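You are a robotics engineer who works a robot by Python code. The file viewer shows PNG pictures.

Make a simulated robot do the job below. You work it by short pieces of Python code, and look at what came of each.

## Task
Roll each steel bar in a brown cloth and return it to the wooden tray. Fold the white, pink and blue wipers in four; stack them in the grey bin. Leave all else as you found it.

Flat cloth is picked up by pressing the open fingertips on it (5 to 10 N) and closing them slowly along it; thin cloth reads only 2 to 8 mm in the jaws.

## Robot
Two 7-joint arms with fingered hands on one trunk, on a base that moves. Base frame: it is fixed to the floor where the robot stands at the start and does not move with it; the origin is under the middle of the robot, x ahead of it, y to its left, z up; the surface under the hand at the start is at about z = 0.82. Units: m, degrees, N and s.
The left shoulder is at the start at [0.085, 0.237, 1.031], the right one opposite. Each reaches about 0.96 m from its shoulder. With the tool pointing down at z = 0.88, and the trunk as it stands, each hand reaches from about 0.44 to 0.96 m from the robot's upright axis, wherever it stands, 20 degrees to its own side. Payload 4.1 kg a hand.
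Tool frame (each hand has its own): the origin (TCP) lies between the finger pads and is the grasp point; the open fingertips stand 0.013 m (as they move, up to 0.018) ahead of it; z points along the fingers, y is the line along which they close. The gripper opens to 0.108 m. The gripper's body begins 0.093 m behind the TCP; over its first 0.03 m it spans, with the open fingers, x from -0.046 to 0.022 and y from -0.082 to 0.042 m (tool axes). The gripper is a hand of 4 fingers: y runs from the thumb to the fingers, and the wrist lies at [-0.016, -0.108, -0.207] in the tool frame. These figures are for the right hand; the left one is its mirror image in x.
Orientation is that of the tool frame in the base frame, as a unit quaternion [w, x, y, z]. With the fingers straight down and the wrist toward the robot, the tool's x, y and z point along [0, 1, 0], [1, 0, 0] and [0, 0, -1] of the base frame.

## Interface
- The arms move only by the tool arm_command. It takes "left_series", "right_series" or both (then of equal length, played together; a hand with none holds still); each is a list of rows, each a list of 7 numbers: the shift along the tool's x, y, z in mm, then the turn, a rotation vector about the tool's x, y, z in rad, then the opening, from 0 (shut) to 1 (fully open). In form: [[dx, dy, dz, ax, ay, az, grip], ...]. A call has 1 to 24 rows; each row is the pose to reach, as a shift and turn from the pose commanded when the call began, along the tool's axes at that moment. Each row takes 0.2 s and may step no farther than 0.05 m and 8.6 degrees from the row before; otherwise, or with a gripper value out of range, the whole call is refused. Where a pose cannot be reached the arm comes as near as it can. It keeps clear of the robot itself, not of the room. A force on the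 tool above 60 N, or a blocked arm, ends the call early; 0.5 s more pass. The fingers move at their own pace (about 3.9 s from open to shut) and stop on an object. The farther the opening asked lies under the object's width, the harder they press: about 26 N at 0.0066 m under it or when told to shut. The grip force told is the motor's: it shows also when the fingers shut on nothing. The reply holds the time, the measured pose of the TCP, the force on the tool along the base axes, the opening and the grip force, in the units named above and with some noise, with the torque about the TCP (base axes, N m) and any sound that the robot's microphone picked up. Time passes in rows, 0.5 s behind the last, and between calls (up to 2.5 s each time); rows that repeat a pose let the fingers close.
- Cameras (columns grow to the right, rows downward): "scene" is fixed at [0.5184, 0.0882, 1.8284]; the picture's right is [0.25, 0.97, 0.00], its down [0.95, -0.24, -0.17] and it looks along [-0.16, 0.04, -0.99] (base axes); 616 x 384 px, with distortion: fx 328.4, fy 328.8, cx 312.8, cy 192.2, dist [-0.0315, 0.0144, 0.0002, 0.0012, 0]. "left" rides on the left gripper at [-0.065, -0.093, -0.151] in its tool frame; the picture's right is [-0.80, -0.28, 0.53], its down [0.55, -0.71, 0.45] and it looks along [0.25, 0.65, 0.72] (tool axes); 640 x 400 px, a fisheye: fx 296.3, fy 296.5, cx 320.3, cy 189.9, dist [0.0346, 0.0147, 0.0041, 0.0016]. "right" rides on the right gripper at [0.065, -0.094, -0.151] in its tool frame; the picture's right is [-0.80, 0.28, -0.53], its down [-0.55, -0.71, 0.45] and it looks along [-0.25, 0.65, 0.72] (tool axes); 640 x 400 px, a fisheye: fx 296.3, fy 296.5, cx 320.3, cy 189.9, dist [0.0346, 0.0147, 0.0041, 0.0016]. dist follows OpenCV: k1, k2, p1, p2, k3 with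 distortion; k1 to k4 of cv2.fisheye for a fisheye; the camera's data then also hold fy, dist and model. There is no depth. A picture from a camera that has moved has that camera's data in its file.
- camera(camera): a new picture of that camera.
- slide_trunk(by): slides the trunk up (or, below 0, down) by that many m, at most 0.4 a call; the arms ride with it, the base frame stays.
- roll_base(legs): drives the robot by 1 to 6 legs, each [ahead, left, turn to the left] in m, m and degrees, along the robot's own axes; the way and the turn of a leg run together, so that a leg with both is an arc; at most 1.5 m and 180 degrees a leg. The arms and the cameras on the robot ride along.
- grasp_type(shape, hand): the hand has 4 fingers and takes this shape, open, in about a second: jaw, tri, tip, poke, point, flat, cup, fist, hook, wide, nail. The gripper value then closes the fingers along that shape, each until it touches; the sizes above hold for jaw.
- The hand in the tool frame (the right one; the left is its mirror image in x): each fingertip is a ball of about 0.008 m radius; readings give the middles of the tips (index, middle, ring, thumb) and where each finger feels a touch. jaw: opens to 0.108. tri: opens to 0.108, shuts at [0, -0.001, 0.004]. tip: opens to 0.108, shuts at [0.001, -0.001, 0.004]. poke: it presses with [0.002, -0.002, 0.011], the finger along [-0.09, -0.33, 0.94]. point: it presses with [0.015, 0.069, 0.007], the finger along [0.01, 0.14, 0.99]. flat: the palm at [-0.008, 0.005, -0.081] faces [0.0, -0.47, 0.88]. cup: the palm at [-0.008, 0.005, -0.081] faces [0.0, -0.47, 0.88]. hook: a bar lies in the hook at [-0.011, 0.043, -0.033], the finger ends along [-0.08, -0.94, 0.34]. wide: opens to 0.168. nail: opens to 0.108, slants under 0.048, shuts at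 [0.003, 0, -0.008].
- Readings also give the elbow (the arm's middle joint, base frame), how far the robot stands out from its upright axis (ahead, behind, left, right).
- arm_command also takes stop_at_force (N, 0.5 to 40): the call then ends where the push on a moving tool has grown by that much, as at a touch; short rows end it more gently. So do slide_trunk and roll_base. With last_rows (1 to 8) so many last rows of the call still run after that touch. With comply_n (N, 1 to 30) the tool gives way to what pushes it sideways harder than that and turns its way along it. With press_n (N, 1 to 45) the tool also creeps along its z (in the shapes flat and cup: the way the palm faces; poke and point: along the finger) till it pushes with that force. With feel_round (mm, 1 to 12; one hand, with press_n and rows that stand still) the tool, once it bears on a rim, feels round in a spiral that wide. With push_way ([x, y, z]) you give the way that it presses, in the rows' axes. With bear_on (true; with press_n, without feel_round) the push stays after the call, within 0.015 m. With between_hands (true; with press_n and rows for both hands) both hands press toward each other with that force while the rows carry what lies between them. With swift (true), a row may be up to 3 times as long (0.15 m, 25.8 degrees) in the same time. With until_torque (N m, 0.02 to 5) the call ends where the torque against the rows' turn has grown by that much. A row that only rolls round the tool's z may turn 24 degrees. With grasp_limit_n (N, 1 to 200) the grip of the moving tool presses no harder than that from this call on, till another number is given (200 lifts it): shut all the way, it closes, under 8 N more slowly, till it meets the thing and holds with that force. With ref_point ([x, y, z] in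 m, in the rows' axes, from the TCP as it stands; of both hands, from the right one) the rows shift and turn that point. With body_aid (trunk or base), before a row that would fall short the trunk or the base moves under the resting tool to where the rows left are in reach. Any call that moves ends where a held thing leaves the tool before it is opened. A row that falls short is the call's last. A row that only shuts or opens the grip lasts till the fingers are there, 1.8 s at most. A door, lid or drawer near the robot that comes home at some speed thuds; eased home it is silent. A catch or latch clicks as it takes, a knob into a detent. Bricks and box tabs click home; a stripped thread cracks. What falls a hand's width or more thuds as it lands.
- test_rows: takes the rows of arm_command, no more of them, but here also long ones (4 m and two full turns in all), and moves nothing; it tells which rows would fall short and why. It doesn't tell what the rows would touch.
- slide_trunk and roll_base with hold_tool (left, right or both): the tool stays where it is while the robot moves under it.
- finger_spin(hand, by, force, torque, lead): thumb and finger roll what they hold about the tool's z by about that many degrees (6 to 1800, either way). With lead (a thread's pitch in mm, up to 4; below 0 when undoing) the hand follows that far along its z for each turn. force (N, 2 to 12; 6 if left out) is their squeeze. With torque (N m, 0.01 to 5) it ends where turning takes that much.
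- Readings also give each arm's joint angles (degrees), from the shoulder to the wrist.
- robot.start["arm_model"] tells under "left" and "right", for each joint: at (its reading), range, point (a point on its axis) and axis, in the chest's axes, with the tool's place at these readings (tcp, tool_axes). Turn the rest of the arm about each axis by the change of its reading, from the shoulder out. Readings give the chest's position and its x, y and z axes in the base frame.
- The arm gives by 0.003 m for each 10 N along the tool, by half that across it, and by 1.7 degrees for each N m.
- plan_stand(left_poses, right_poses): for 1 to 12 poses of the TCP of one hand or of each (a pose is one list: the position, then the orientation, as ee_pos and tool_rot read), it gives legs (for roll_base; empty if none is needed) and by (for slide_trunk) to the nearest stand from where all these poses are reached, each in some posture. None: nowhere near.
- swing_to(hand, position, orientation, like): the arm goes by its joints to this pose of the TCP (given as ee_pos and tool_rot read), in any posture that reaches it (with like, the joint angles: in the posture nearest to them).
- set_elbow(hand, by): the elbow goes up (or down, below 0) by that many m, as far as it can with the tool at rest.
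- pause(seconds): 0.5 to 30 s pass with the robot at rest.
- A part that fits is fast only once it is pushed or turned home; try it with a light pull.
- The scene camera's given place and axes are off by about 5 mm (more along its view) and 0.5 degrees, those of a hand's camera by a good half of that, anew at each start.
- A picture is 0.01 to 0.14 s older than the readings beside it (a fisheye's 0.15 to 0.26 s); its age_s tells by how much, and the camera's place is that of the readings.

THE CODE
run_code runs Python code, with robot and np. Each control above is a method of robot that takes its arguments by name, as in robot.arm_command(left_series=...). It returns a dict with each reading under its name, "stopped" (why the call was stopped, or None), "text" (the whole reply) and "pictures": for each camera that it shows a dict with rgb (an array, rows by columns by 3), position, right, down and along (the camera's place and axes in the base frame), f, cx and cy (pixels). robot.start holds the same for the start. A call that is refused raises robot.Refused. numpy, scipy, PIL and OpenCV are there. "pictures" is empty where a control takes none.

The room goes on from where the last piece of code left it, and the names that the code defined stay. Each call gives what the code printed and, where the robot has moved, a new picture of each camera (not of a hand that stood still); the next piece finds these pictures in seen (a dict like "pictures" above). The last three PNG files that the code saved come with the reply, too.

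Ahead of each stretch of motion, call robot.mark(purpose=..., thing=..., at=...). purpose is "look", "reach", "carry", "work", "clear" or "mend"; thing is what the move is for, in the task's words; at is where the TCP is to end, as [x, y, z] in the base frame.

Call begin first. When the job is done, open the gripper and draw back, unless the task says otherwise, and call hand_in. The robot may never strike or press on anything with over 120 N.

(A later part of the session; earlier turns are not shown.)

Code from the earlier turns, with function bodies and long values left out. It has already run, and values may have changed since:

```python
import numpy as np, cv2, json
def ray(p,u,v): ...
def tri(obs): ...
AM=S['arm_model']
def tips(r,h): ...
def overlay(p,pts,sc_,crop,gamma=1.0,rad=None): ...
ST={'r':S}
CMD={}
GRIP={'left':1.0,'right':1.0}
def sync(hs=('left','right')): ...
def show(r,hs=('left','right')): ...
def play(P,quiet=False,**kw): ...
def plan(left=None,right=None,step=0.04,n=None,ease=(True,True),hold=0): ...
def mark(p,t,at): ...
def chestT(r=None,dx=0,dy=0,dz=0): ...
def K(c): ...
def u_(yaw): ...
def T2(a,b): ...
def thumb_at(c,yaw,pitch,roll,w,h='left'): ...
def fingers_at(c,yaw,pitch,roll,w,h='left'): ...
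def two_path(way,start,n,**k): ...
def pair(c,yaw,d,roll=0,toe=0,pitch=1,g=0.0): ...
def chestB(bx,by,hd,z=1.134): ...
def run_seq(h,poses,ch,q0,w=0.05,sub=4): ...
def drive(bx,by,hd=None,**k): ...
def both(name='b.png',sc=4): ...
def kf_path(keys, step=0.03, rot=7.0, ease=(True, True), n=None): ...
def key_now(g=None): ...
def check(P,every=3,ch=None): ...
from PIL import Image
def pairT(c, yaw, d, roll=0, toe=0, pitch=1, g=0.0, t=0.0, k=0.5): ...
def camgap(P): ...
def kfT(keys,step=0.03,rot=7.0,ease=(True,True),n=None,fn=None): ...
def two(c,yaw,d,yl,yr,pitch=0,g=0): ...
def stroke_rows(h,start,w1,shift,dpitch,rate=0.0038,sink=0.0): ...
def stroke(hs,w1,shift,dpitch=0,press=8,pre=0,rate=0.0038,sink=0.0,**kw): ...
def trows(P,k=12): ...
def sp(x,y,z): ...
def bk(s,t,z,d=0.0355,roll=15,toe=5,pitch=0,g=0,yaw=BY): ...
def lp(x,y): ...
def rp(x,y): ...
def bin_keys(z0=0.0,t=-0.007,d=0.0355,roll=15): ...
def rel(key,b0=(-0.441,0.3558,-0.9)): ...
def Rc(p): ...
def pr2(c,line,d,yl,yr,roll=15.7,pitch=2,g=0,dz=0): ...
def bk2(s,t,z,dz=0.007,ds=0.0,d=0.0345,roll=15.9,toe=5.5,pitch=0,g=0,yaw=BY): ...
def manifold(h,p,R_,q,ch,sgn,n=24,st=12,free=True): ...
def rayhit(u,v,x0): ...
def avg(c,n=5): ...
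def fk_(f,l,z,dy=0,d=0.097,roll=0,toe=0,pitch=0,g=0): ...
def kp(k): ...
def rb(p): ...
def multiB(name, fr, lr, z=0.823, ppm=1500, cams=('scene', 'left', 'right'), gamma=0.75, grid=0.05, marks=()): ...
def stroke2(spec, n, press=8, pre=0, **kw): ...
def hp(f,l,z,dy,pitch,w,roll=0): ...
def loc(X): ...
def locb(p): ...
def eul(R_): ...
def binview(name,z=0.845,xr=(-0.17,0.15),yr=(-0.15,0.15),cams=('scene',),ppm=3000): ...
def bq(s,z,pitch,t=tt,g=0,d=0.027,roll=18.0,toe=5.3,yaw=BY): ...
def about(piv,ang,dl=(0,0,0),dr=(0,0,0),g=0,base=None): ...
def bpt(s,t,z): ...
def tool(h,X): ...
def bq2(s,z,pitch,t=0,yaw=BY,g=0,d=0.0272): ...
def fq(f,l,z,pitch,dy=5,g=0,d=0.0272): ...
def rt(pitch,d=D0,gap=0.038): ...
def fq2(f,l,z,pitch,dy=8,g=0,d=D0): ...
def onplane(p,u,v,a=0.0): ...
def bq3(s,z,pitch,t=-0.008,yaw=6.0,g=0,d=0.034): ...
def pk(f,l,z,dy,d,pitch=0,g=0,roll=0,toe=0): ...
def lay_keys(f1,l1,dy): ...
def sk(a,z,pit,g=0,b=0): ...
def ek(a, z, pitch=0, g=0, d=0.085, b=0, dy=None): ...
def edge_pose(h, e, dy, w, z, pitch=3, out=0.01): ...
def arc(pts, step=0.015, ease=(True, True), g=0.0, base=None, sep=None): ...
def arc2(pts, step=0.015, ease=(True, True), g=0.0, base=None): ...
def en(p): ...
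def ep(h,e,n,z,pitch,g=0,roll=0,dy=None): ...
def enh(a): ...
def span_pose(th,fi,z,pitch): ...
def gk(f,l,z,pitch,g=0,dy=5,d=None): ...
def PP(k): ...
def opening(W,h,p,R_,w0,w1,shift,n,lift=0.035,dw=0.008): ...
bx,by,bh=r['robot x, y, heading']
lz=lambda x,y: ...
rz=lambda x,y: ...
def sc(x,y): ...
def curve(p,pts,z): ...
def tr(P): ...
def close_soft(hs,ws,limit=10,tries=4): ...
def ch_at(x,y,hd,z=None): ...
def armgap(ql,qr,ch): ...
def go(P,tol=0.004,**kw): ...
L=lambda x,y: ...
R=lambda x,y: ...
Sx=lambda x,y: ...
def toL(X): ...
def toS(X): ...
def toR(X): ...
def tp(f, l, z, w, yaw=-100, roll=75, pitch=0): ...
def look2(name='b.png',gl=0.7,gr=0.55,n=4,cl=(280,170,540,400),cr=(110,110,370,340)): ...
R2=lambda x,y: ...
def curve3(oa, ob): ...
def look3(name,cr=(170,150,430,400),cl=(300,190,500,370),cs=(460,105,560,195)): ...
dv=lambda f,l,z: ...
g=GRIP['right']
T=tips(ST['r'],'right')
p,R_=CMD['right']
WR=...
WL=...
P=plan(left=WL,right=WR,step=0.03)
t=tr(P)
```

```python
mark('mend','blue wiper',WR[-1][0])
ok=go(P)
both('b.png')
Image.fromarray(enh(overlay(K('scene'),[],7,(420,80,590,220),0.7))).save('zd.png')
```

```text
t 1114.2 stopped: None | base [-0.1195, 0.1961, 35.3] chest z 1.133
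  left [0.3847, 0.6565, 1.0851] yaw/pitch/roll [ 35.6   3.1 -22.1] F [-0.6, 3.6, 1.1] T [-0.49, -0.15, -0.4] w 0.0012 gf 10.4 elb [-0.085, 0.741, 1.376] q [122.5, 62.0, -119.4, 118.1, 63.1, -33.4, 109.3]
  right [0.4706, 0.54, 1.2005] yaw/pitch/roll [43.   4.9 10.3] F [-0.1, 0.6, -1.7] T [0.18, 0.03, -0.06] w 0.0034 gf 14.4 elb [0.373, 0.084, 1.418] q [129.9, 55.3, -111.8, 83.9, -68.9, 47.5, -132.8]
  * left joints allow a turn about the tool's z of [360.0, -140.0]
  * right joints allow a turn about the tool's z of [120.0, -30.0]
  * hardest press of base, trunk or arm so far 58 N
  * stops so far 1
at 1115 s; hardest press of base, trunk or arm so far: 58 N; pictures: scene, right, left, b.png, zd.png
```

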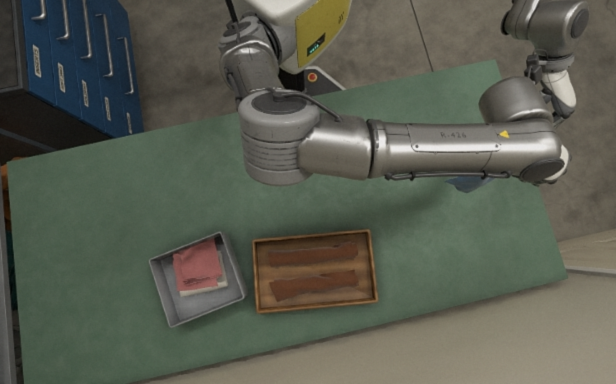

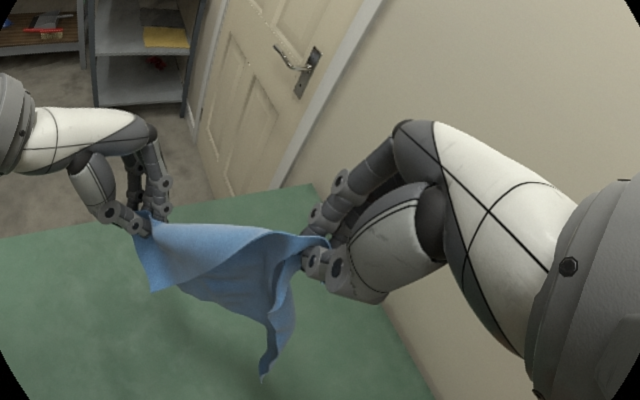

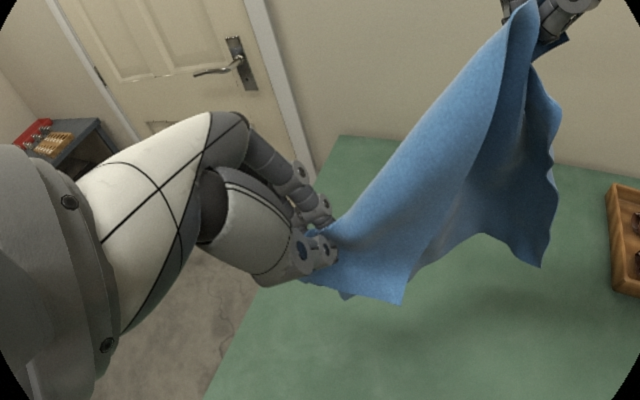

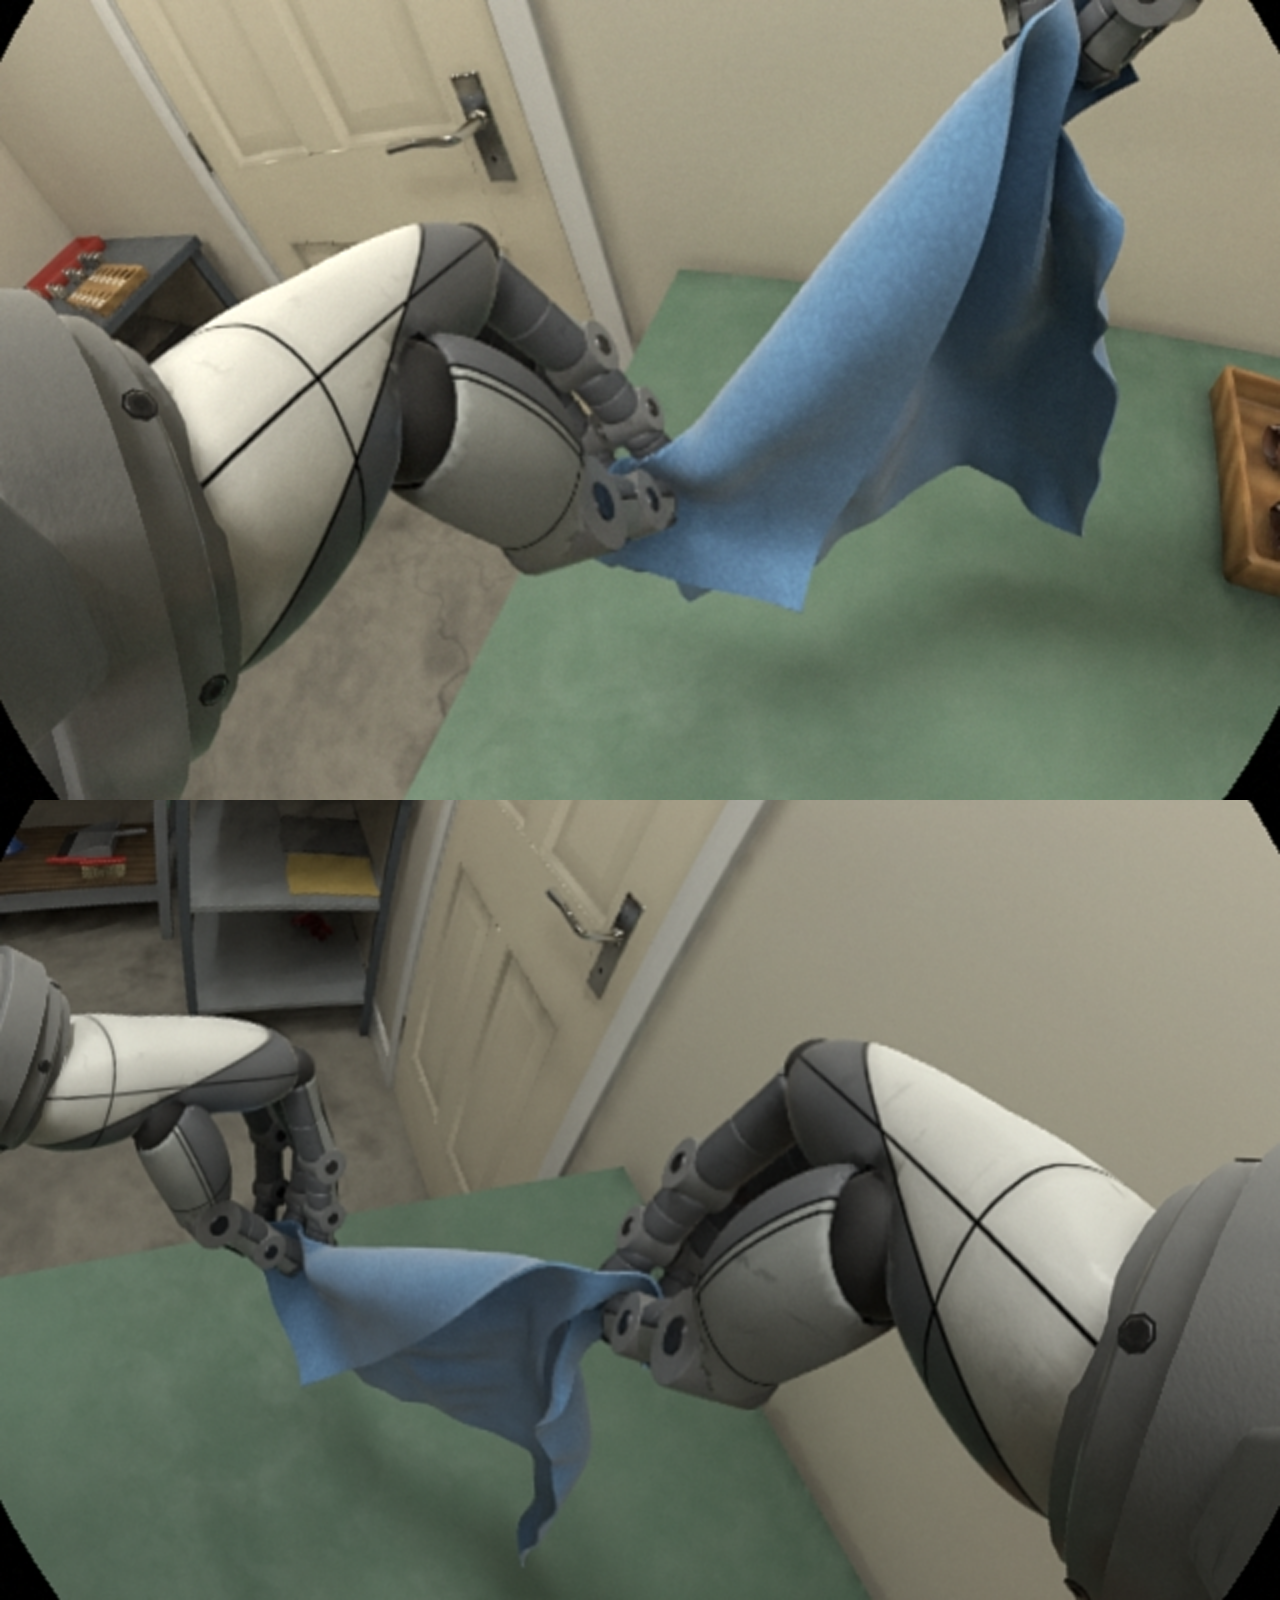

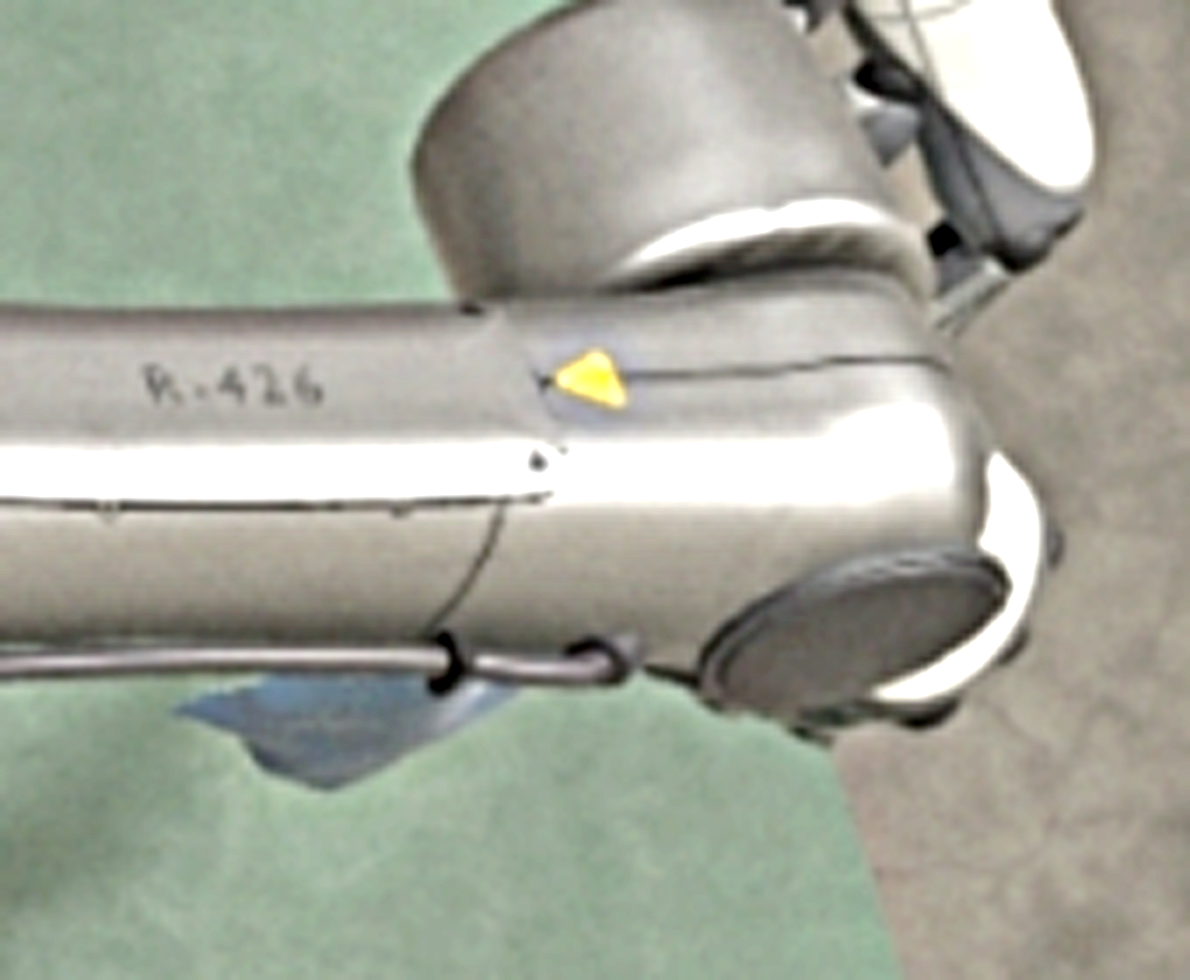

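```python
p,R_=CMD['left']
pre=[(p+dv(0,-0.004*i,-0.003*i),R_,w/0.108) for i,w in enumerate([0.013,0.018,0.024],1)]
old=CMD['left']; oldg=GRIP['left']
CMD['left']=(pre[-1][0],R_); GRIP['left']=pre[-1][2]
WL=[hp(0.665,0.11,1.075,12,2,0.036,-35),hp(0.63,0.145,1.05,35,1,0.04,-58),hp(0.60,0.13,1.02,55,0,0.04,-75)]
P=plan(left=WL,step=0.03)
CMD['left']=old; GRIP['left']=oldg
P['left']=pre+P['left']
check(P); t=tr(P); print(len(P['left']),t[:200])
if t.startswith('every'):
    mark('mend','blue wiper',WL[-1][0])
    ok=go(P)
    print(ST['r']['right_gripper_width'])
    both('b.png')
```

```text
left err 0.0000 margin [(25, 3), (22, 3), (15, 3), (8, 3), (5, 3), (4, 3), (6, 3)] clear 0.075 [ 30.  36. -47. 137. -23. -91. 143.]
20 every row is in reach
left fingertips at the last pose, as now bent (base frame): [[0.3, 0.655, 1.028], [0.294, 0.654, 1.01], [0.287, 0.649, 0.994], [0.296, 0.641, 1.021]]
t 1119.8 stopped: None | base [-0.1195, 0.1961, 35.3] chest z 1.1322
  left [0.2946, 0.6471, 1.0201] yaw/pitch/roll [ 91.7  -0.9 -75.2] F [-3.7, 0.8, 3.5] T [-0.34, 0.26, -0.28] w 0.0396 gf 0.1 elb [-0.118, 0.793, 1.005] q [50.1, 53.1, -72.4, 139.2, -16.7, -97.3, 171.6]
  * left joints allow a turn about the tool's z of [250.0, -40.0]
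  * hardest press of base, trunk or arm so far 58 N
  * stops so far 1
0.001
at 1122 s; hardest press of base, trunk or arm so far: 58 N; pictures: scene, left, b.png
```

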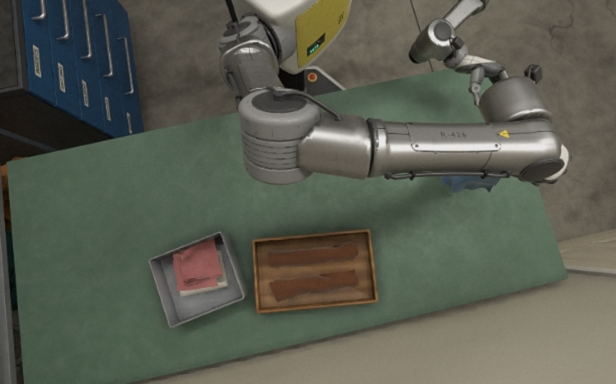

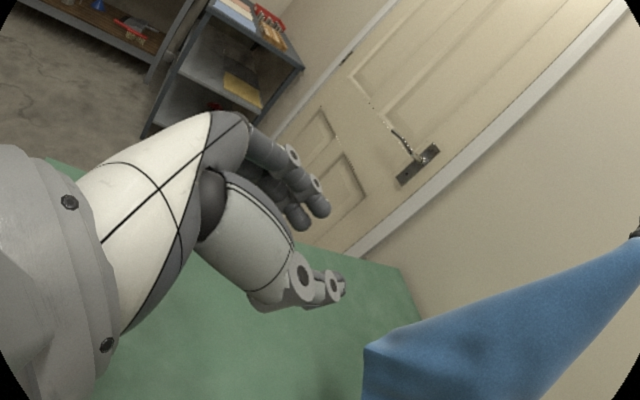

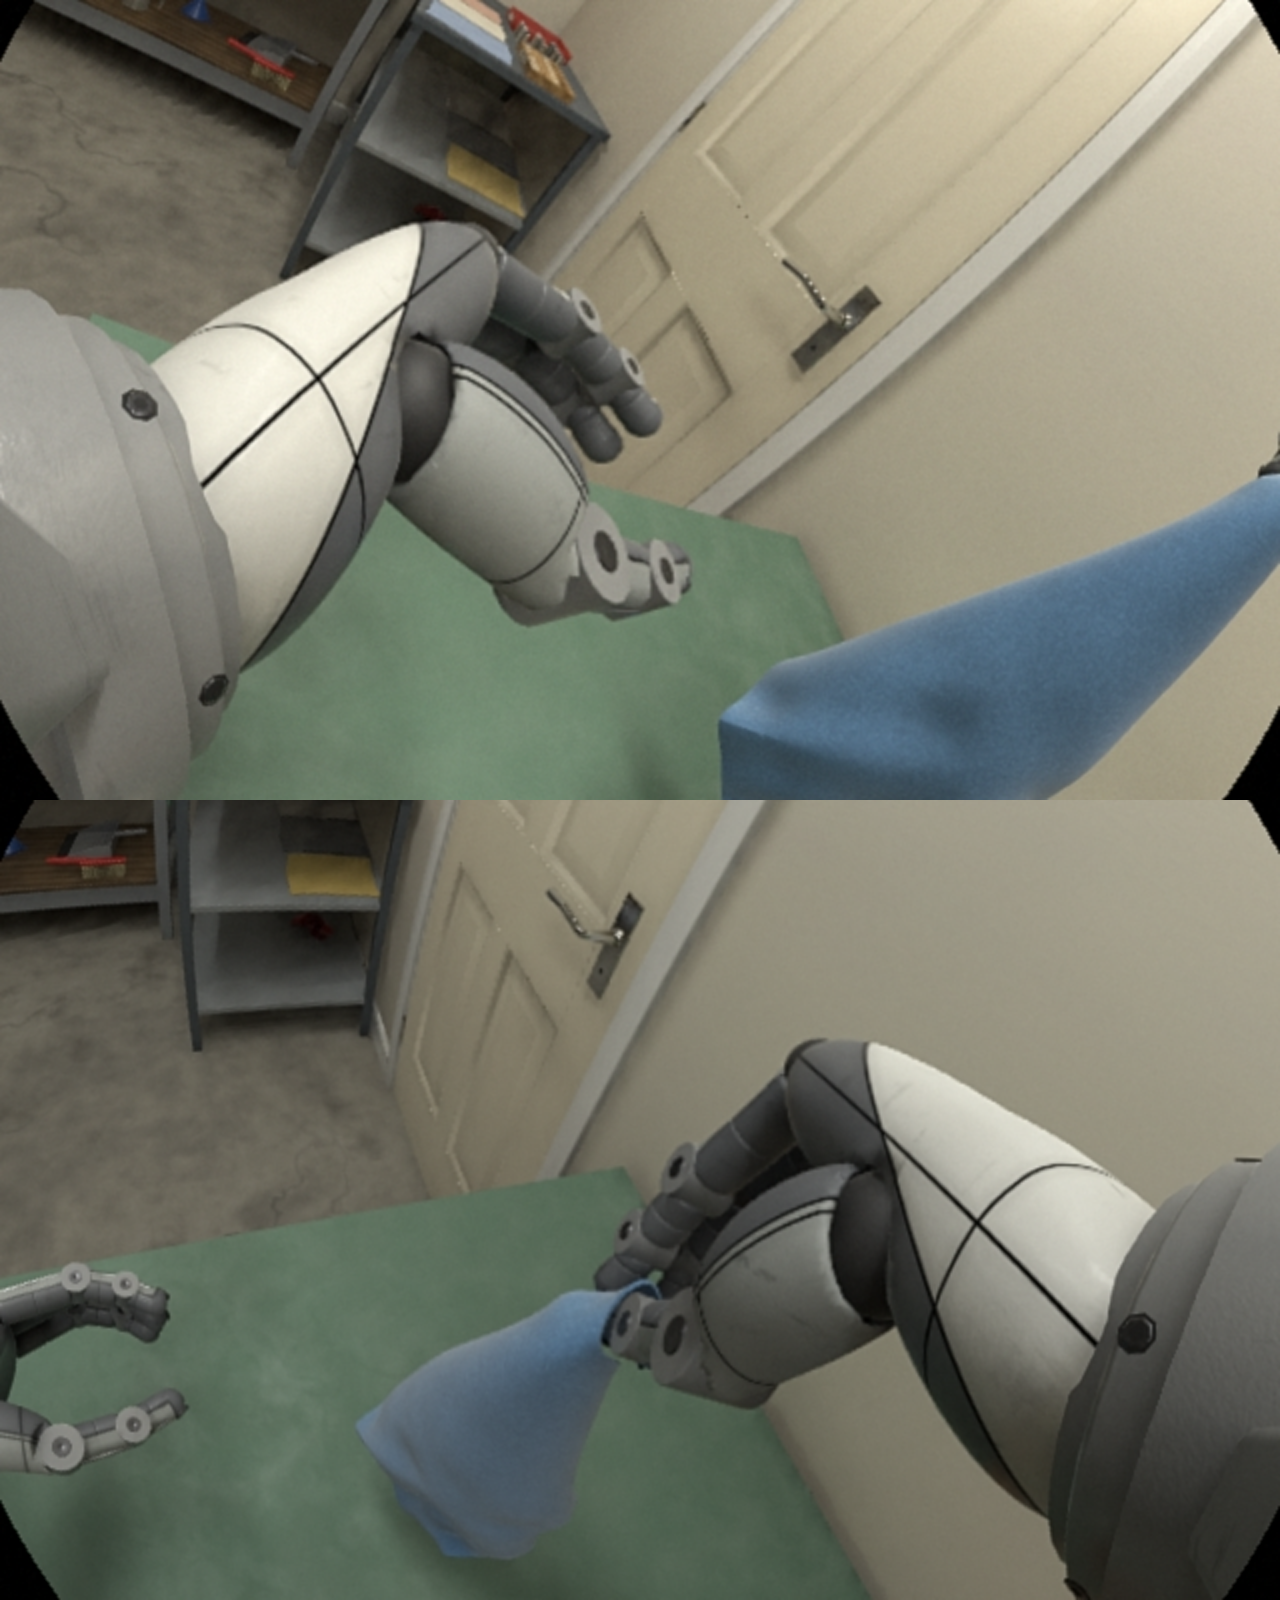

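```python
for c in ['left','right','scene']: avg(c,8)
a=enh(overlay(K('right'),[],5,(160,220,360,400),0.7)); b=enh(overlay(K('scene'),[],10,(420,140,520,230),0.7))
Image.fromarray(np.hstack([a,b])).save('zc.png')
pl,pr,ps=K('left'),K('right'),K('scene')
X,e=tri([(pl,360.5,359),(pr,178.5,313.5)]); print('kink',rb(X),e)
print([rb(K(c)['position']) for c in ('left','right')])
for uv in [(222,377),(255,378),(285,355)]:
    d=ray(pr,*uv); print(uv,[rb(np.array(pr['position'])+d*t).tolist() for t in (0.3,0.35,0.4,0.45)])
```

```text
kink [0.654 0.024 0.937] [0.0031, 0.0031]
[array([0.436, 0.124, 1.123]), array([ 0.57 , -0.033,  1.354])]
(222, 377) [[0.602, -0.057, 1.056], [0.608, -0.061, 1.007], [0.613, -0.065, 0.957], [0.619, -0.069, 0.908]]
(255, 378) [[0.616, -0.084, 1.062], [0.624, -0.092, 1.013], [0.632, -0.1, 0.964], [0.639, -0.109, 0.916]]
(285, 355) [[0.648, -0.097, 1.071], [0.661, -0.108, 1.024], [0.674, -0.119, 0.977], [0.687, -0.13, 0.93]]
at 1129 s; hardest press of base, trunk or arm so far: 58 N; pictures: zc.png
```

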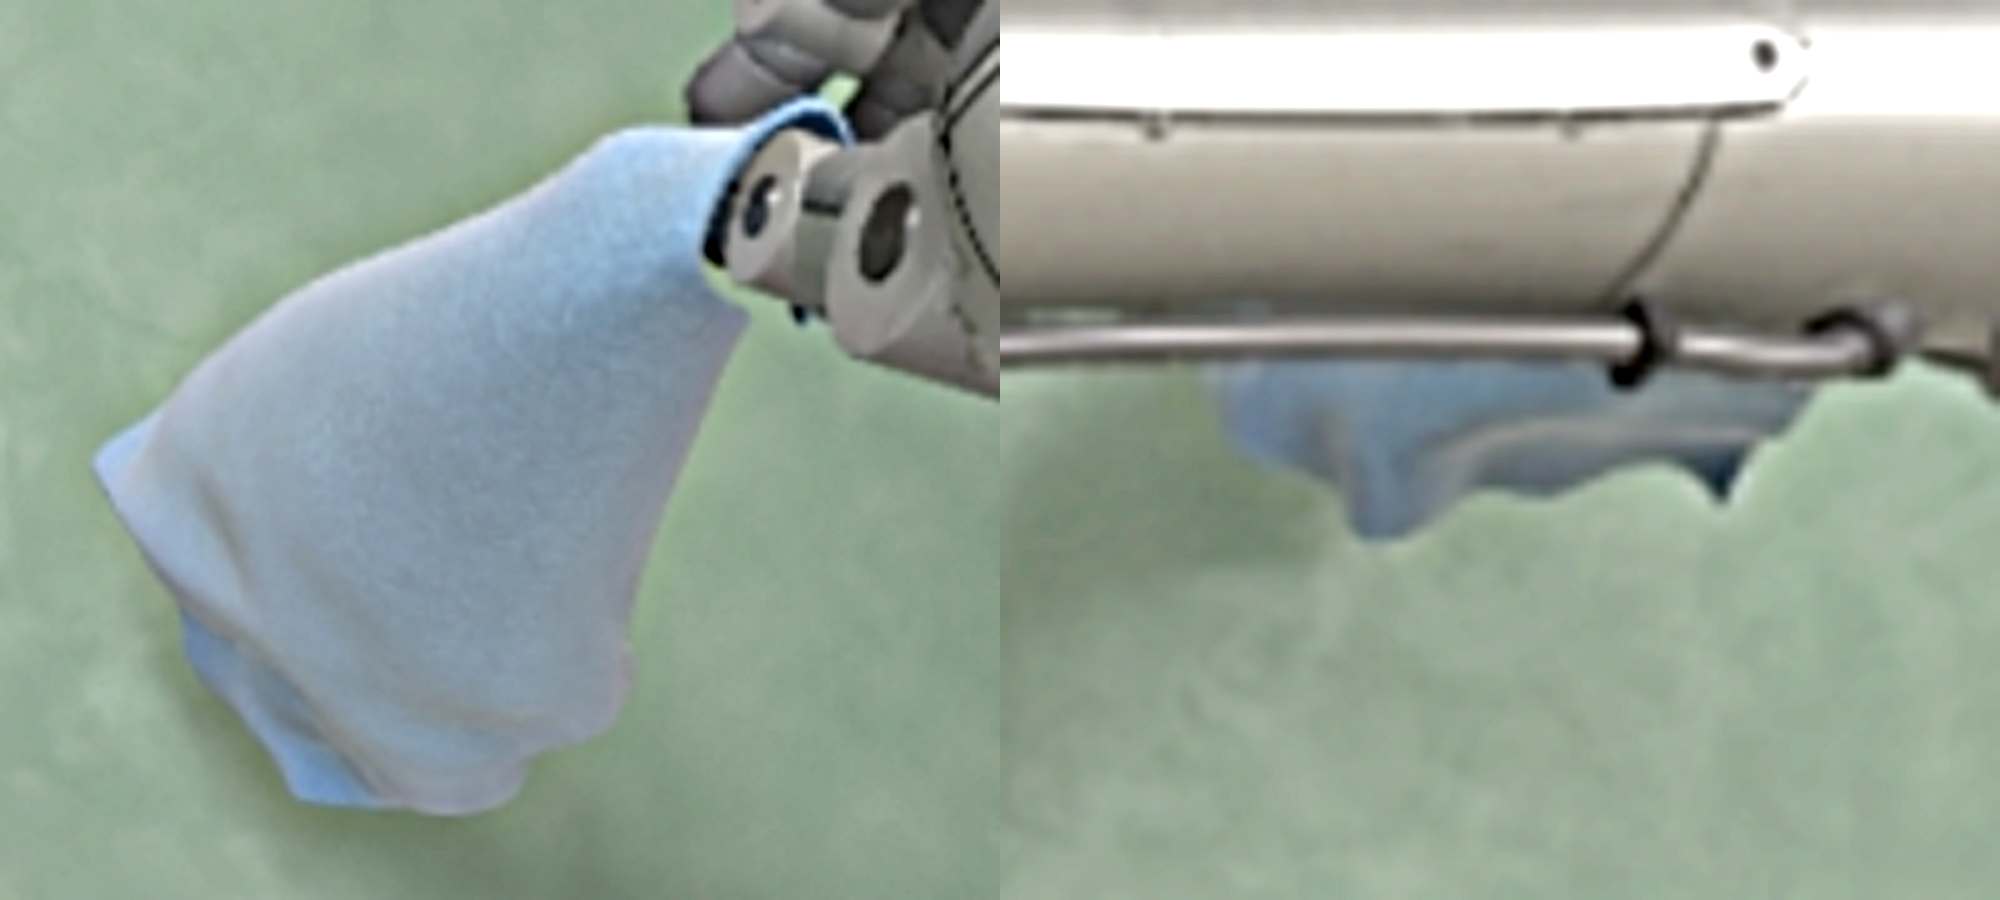

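```python
for yl,rl,fl,ll in [(70,-70,0.64,0.07),(55,-65,0.65,0.09),(40,-65,0.66,0.10),(40,-55,0.66,0.10),(80,-60,0.64,0.06)]:
    WR=[hp(0.72,-0.04,1.215,-35,4,0,10),hp(0.76,-0.01,1.23,-85,3,0,10)]
    WL=[hp(fl,ll,1.03,yl,0,0.04,rl)]
    P=plan(left=WL,right=WR,step=0.03)
    print(yl,rl,len(P['left'])); check(P,every=5)
    o=run_seq('left',[WL[-1],hp(fl+0.07,ll-0.03,1.03,yl,0,0,rl),hp(fl+0.07,ll-0.03,0.98,yl,0,0,rl)],chestT(),ST['r']['left_joint angles'],w=0.02,sub=4); print('   ',[(round(x[1]),x[2],x[3]) for x in o],o[-1][4].round())
print(AM['left']['range'])
```

```text
70 -70 20
left err 0.0000 margin [(7, 3), (11, 5), (14, 5), (16, 5), (19, 1)] clear -0.028 [ 31.  -3. -33. 117. -47. -94. 116.]
right err 0.2452 margin [(36, 2), (36, 5), (16, 3), (-18, 3), (-18, 3)] clear 0.274 [ 117.  -11. -112.    2.  -96.  113. -106.]
    [(7, 5, -0.01), (12, 1, -0.04), (19, 1, -0.047)] [ 32.  -4. -32. 101. -46. -83. 127.]
55 -65 20
left err 0.0000 margin [(6, 3), (9, 3), (12, 3), (16, 3), (17, 3)] clear 0.003 [ 34.  12. -32. 126. -21. -95. 114.]
right err 0.2452 margin [(36, 2), (36, 5), (16, 3), (-18, 3), (-18, 3)] clear 0.274 [ 117.  -11. -112.    2.  -96.  113. -106.]
    [(7, 3, 0.057), (18, 5, 0.001), (27, 1, -0.01)] [ 34.  10. -32. 110. -23. -81. 119.]
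40 -65 20
left err 0.0000 margin [(6, 3), (8, 3), (11, 3), (13, 3), (14, 3)] clear 0.065 [ 34.  29. -31. 130.   1. -82. 118.]
right err 0.2452 margin [(36, 2), (36, 5), (16, 3), (-18, 3), (-18, 3)] clear 0.274 [ 117.  -11. -112.    2.  -96.  113. -106.]
    [(7, 3, 0.12), (17, 3, 0.062), (29, 3, 0.031)] [ 35.  23. -33. 113.  -3. -70. 118.]
40 -55 20
left err 0.0000 margin [(6, 3), (8, 3), (10, 3), (13, 3), (14, 3)] clear 0.079 [ 42.  34. -35. 130.  10. -92. 119.]
right err 0.2452 margin [(36, 2), (36, 5), (16, 3), (-18, 3), (-18, 3)] clear 0.274 [ 117.  -11. -112.    2.  -96.  113. -106.]
    [(6, 3, 0.136), (17, 3, 0.095), (28, 3, 0.058)] [ 43.  30. -40. 114.   6. -79. 120.]
80 -60 20
left err 0.0000 margin [(7, 3), (4, 5), (4, 5), (5, 5), (9, 1)] clear -0.045 [  37.  -13.  -28.  108.  -56. -104.  110.]
right err 0.2452 margin [(36, 2), (36, 5), (16, 3), (-18, 3), (-18, 3)] clear 0.274 [ 117.  -11. -112.    2.  -96.  113. -106.]
    [(0, 5, -0.035), (7, 1, -0.033), (10, 1, -0.037)] [ 39. -12. -27.  92. -52. -95. 123.]
[[-66.0, 170.0], [-23.0, 147.0], [-147.0, 147.0], [2.0, 144.0], [-164.0, 164.0], [-115.0, 115.0], [-172.0, 172.0]]
at 1129 s; hardest press of base, trunk or arm so far: 58 N; pictures: none, as the robot has not moved
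```

```python
ch=chestT(dz=0.10)
for yr,rr,fr_,lr_ in [(-80,20,0.69,-0.06),(-75,25,0.70,-0.05),(-85,30,0.70,-0.05)]:
    oR=run_seq('right',[CMD['right'],hp(0.685,-0.06,1.2,-35,4,0,15),hp(fr_,lr_,1.21,yr,3,0,rr)],ch,ST['r']['right_joint angles'],w=0.02,sub=6)
    print('R',[(round(x[0],3),round(x[1]),x[2]) for x in oR],oR[-1][4].round())
    for yl,rl in [(40,-60),(50,-65)]:
        o=run_seq('left',[CMD['left'],hp(0.61,0.06,1.02,yl,0,0,rl),hp(0.665,-0.02,1.04,yl,0,0,rl),hp(0.665,-0.02,0.98,yl,0,0,rl)],ch,ST['r']['left_joint angles'],w=0.02,sub=5); print('   L',[(round(x[0],3),round(x[1]),x[2],x[3]) for x in o],o[-1][4].round(),round(armgap(o[2][4],oR[-1][4],ch),3))
```

```text
R [(np.float64(0.0), 36, 7), (np.float64(0.0), 39, 5), (np.float64(0.0), 18, 5)] [ 123.   31. -105.   70.  -89.   97.  -39.]
   L [(np.float64(0.0), 7, 3, 0.103), (np.float64(0.0), 16, 3, 0.093), (np.float64(0.0), 18, 1, 0.048), (np.float64(0.0), 28, 1, 0.048)] [ 23.   5. -38. 109. -22. -69. 111.] 0.189
   L [(np.float64(0.0), 7, 3, 0.103), (np.float64(0.0), 17, 3, 0.07), (np.float64(0.0), 22, 1, 0.036), (np.float64(0.0), 22, 1, 0.038)] [ 20.  -0. -38. 105. -37. -68. 121.] 0.211
R [(np.float64(0.0), 36, 7), (np.float64(0.0), 39, 5), (np.float64(0.0), 22, 5)] [ 122.   32. -103.   75.  -94.   93.  -37.]
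   L [(np.float64(0.0), 7, 3, 0.103), (np.float64(0.0), 16, 3, 0.093), (np.float64(0.0), 18, 1, 0.048), (np.float64(0.0), 28, 1, 0.048)] [ 23.   5. -38. 109. -22. -69. 111.] 0.176
   L [(np.float64(0.0), 7, 3, 0.103), (np.float64(0.0), 17, 3, 0.07), (np.float64(0.0), 22, 1, 0.036), (np.float64(0.0), 22, 1, 0.038)] [ 20.  -0. -38. 105. -37. -68. 121.] 0.197
R [(np.float64(0.0), 36, 7), (np.float64(0.0), 39, 5), (np.float64(0.0), 18, 5)] [ 123.   29. -106.   72.  -93.   97.  -26.]
   L [(np.float64(0.0), 7, 3, 0.103), (np.float64(0.0), 16, 3, 0.093), (np.float64(0.0), 18, 1, 0.048), (np.float64(0.0), 28, 1, 0.048)] [ 23.   5. -38. 109. -22. -69. 111.] 0.168
   L [(np.float64(0.0), 7, 3, 0.103), (np.float64(0.0), 17, 3, 0.07), (np.float64(0.0), 22, 1, 0.036), (np.float64(0.0), 22, 1, 0.038)] [ 20.  -0. -38. 105. -37. -68. 121.] 0.191
at 1129 s; hardest press of base, trunk or arm so far: 58 N; pictures: none, as the robot has not moved
```

```python
mark('mend','blue wiper',hp(0.70,-0.05,1.28,0,0,0)[0])
r=robot.slide_trunk(by=0.15); ST['r']=r; sync(); show(r)
WR=[hp(0.69,-0.055,1.315,-35,4,0,17),hp(0.70,-0.05,1.28,-80,3,0,24)]
WL=[hp(0.61,0.10,1.13,48,0,0.04,-67),hp(0.605,0.06,1.09,42,0,0.04,-62)]
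P=plan(left=WL,right=WR,step=0.03)
check(P,every=5); t=tr(P); print(len(P['left']),t[:200])
if t.startswith('every'):
    ok=go(P)
    both('b.png')
```

```text
t 1131.0 stopped: None | base [-0.1195, 0.1961, 35.3] chest z 1.2825
  left [0.2946, 0.6477, 1.1689] yaw/pitch/roll [ 91.9  -1.2 -75. ] F [-3.4, 0.8, 2.8] T [-0.34, 0.2, -0.33] w 0.0396 gf 0.0 elb [-0.119, 0.793, 1.155] q [49.9, 53.1, -72.4, 139.2, -16.8, -97.2, 171.6]
  right [0.4708, 0.5412, 1.3492] yaw/pitch/roll [43.   4.9 10.3] F [-0.8, 1.0, -1.1] T [-0.18, -0.21, 0.04] w 0.001 gf 13.6 elb [0.373, 0.084, 1.567] q [130.0, 55.2, -112.0, 83.9, -68.7, 47.3, -132.8]
  * hardest press of base, trunk or arm so far 58 N
  * stops so far 1
left err 0.0000 margin [(6, 3), (8, 3), (11, 3), (13, 3)] clear 0.151 [ 25.  24. -44. 131. -16. -83. 122.]
right err 0.0000 margin [(35, 2), (36, 2), (30, 5), (22, 5)] clear 0.275 [ 127.   29. -110.   69.  -86.   93.  -37.]
19 every row is in reach
left fingertips at the last pose, as now bent (base frame): [[0.353, 0.62, 1.097], [0.344, 0.622, 1.08], [0.333, 0.625, 1.067], [0.334, 0.567, 1.088]]
right fingertips at the las
t 1136.9 stopped: None | base [-0.1195, 0.1961, 35.3] chest z 1.2817
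  left [0.3382, 0.595, 1.0907] yaw/pitch/roll [ 76.5   0.6 -62. ] F [-3.3, 1.3, 2.9] T [-0.2, 0.15, -0.23] w 0.0396 gf 0.1 elb [-0.112, 0.733, 1.052] q [36.9, 39.3, -59.5, 131.8, -12.3, -84.7, 143.8]
  right [0.48, 0.558, 1.2809] yaw/pitch/roll [-44.4   3.2  24. ] F [-1.4, 1.3, 0.1] T [-0.32, -0.09, -0.12] w 0.0004 gf 14.3 elb [0.286, 0.258, 1.574] q [135.3, 25.6, -126.6, 70.8, -72.4, 82.5, -38.9]
  * left joints allow a turn about the tool's z of [260.0, -60.0]
  * right joints allow a turn about the tool's z of [240.0, -110.0]
  * hardest press of base, trunk or arm so far 58 N
  * stops so far 1
at 1139 s; hardest press of base, trunk or arm so far: 58 N; pictures: scene, right, left, b.png
```

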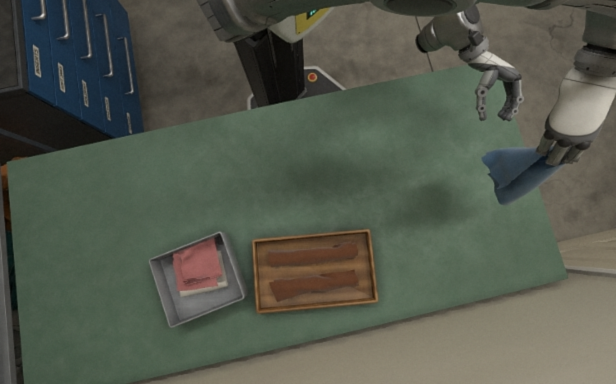

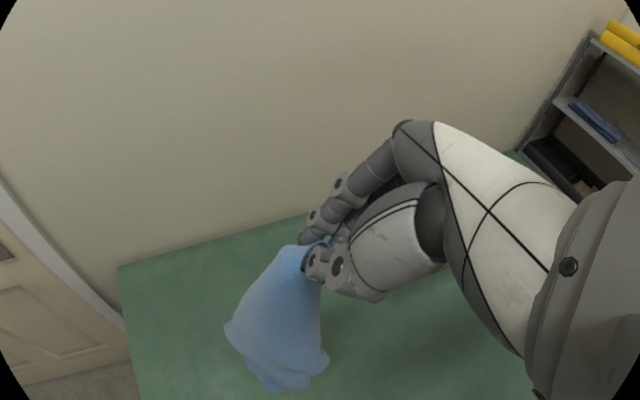

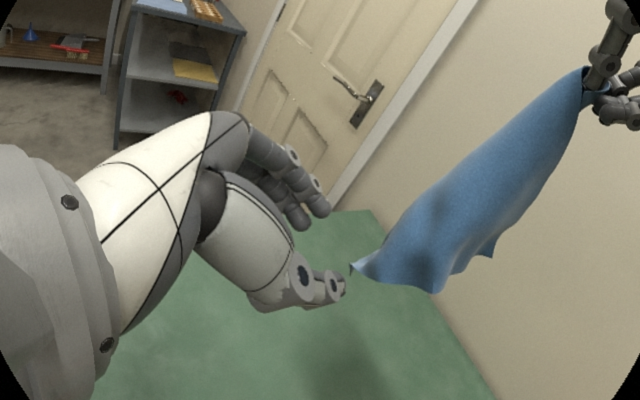

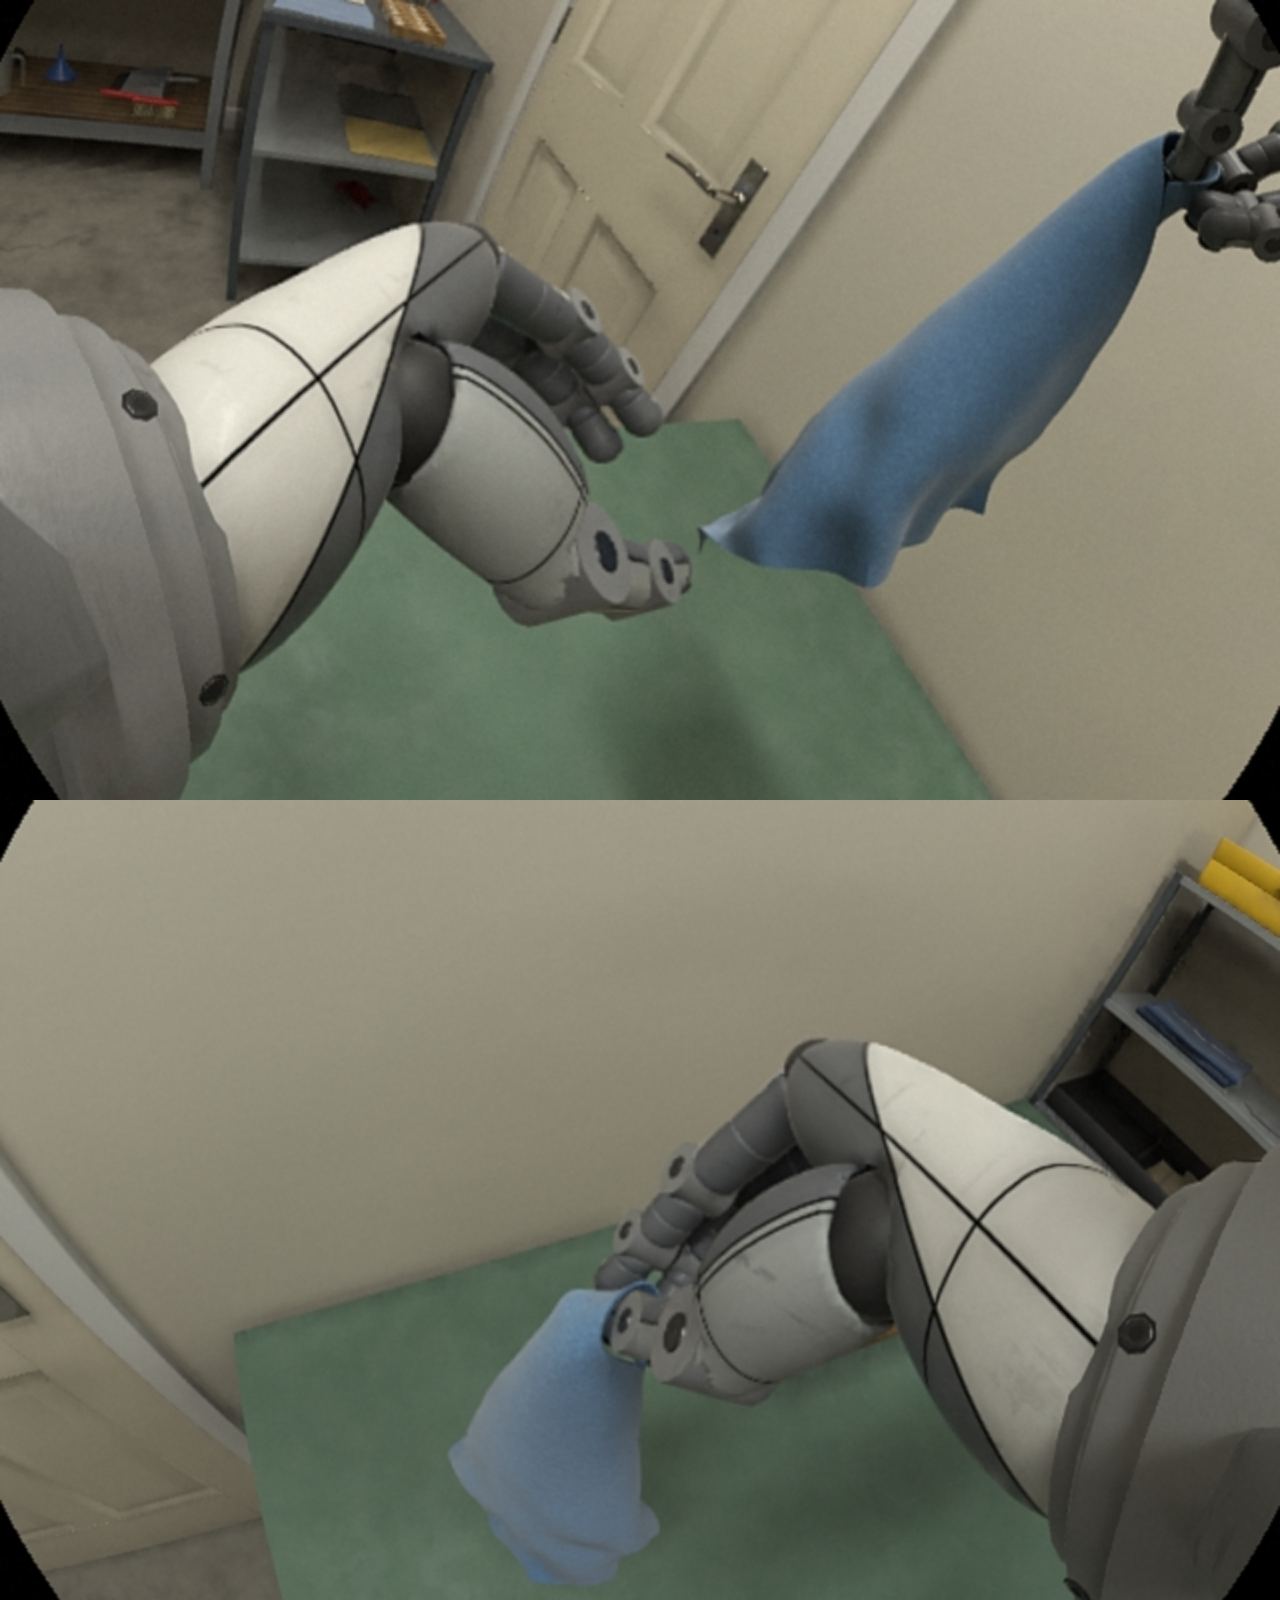

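```python
for c in ['left','right','scene']: avg(c,3)
a=enh(overlay(K('left'),[],5,(335,150,535,330),0.7)); b=enh(overlay(K('scene'),[],10,(470,130,570,220),0.6))
Image.fromarray(np.hstack([a,b])).save('zc.png')
a=enh(overlay(K('right'),[],5,(190,220,390,400),0.8)); b=enh(overlay(K('left'),[],7.5,(520,20,640,140),0.6))
Image.fromarray(np.hstack([a,b])).save('zd.png')
print([rb(K(c)['position']) for c in ('left','right')], ST['r']['right_fingertips'])
```

```text
[array([0.462, 0.074, 1.22 ]), array([0.683, 0.049, 1.442])] [[0.0082, 0.0059, 0.0044], [-0.0113, 0.0048, 0.0036], [-0.0282, -0.0002, -0.0004], [0.0012, -0.0056, 0.002]]
at 1147 s; hardest press of base, trunk or arm so far: 58 N; pictures: zc.png, zd.png
```

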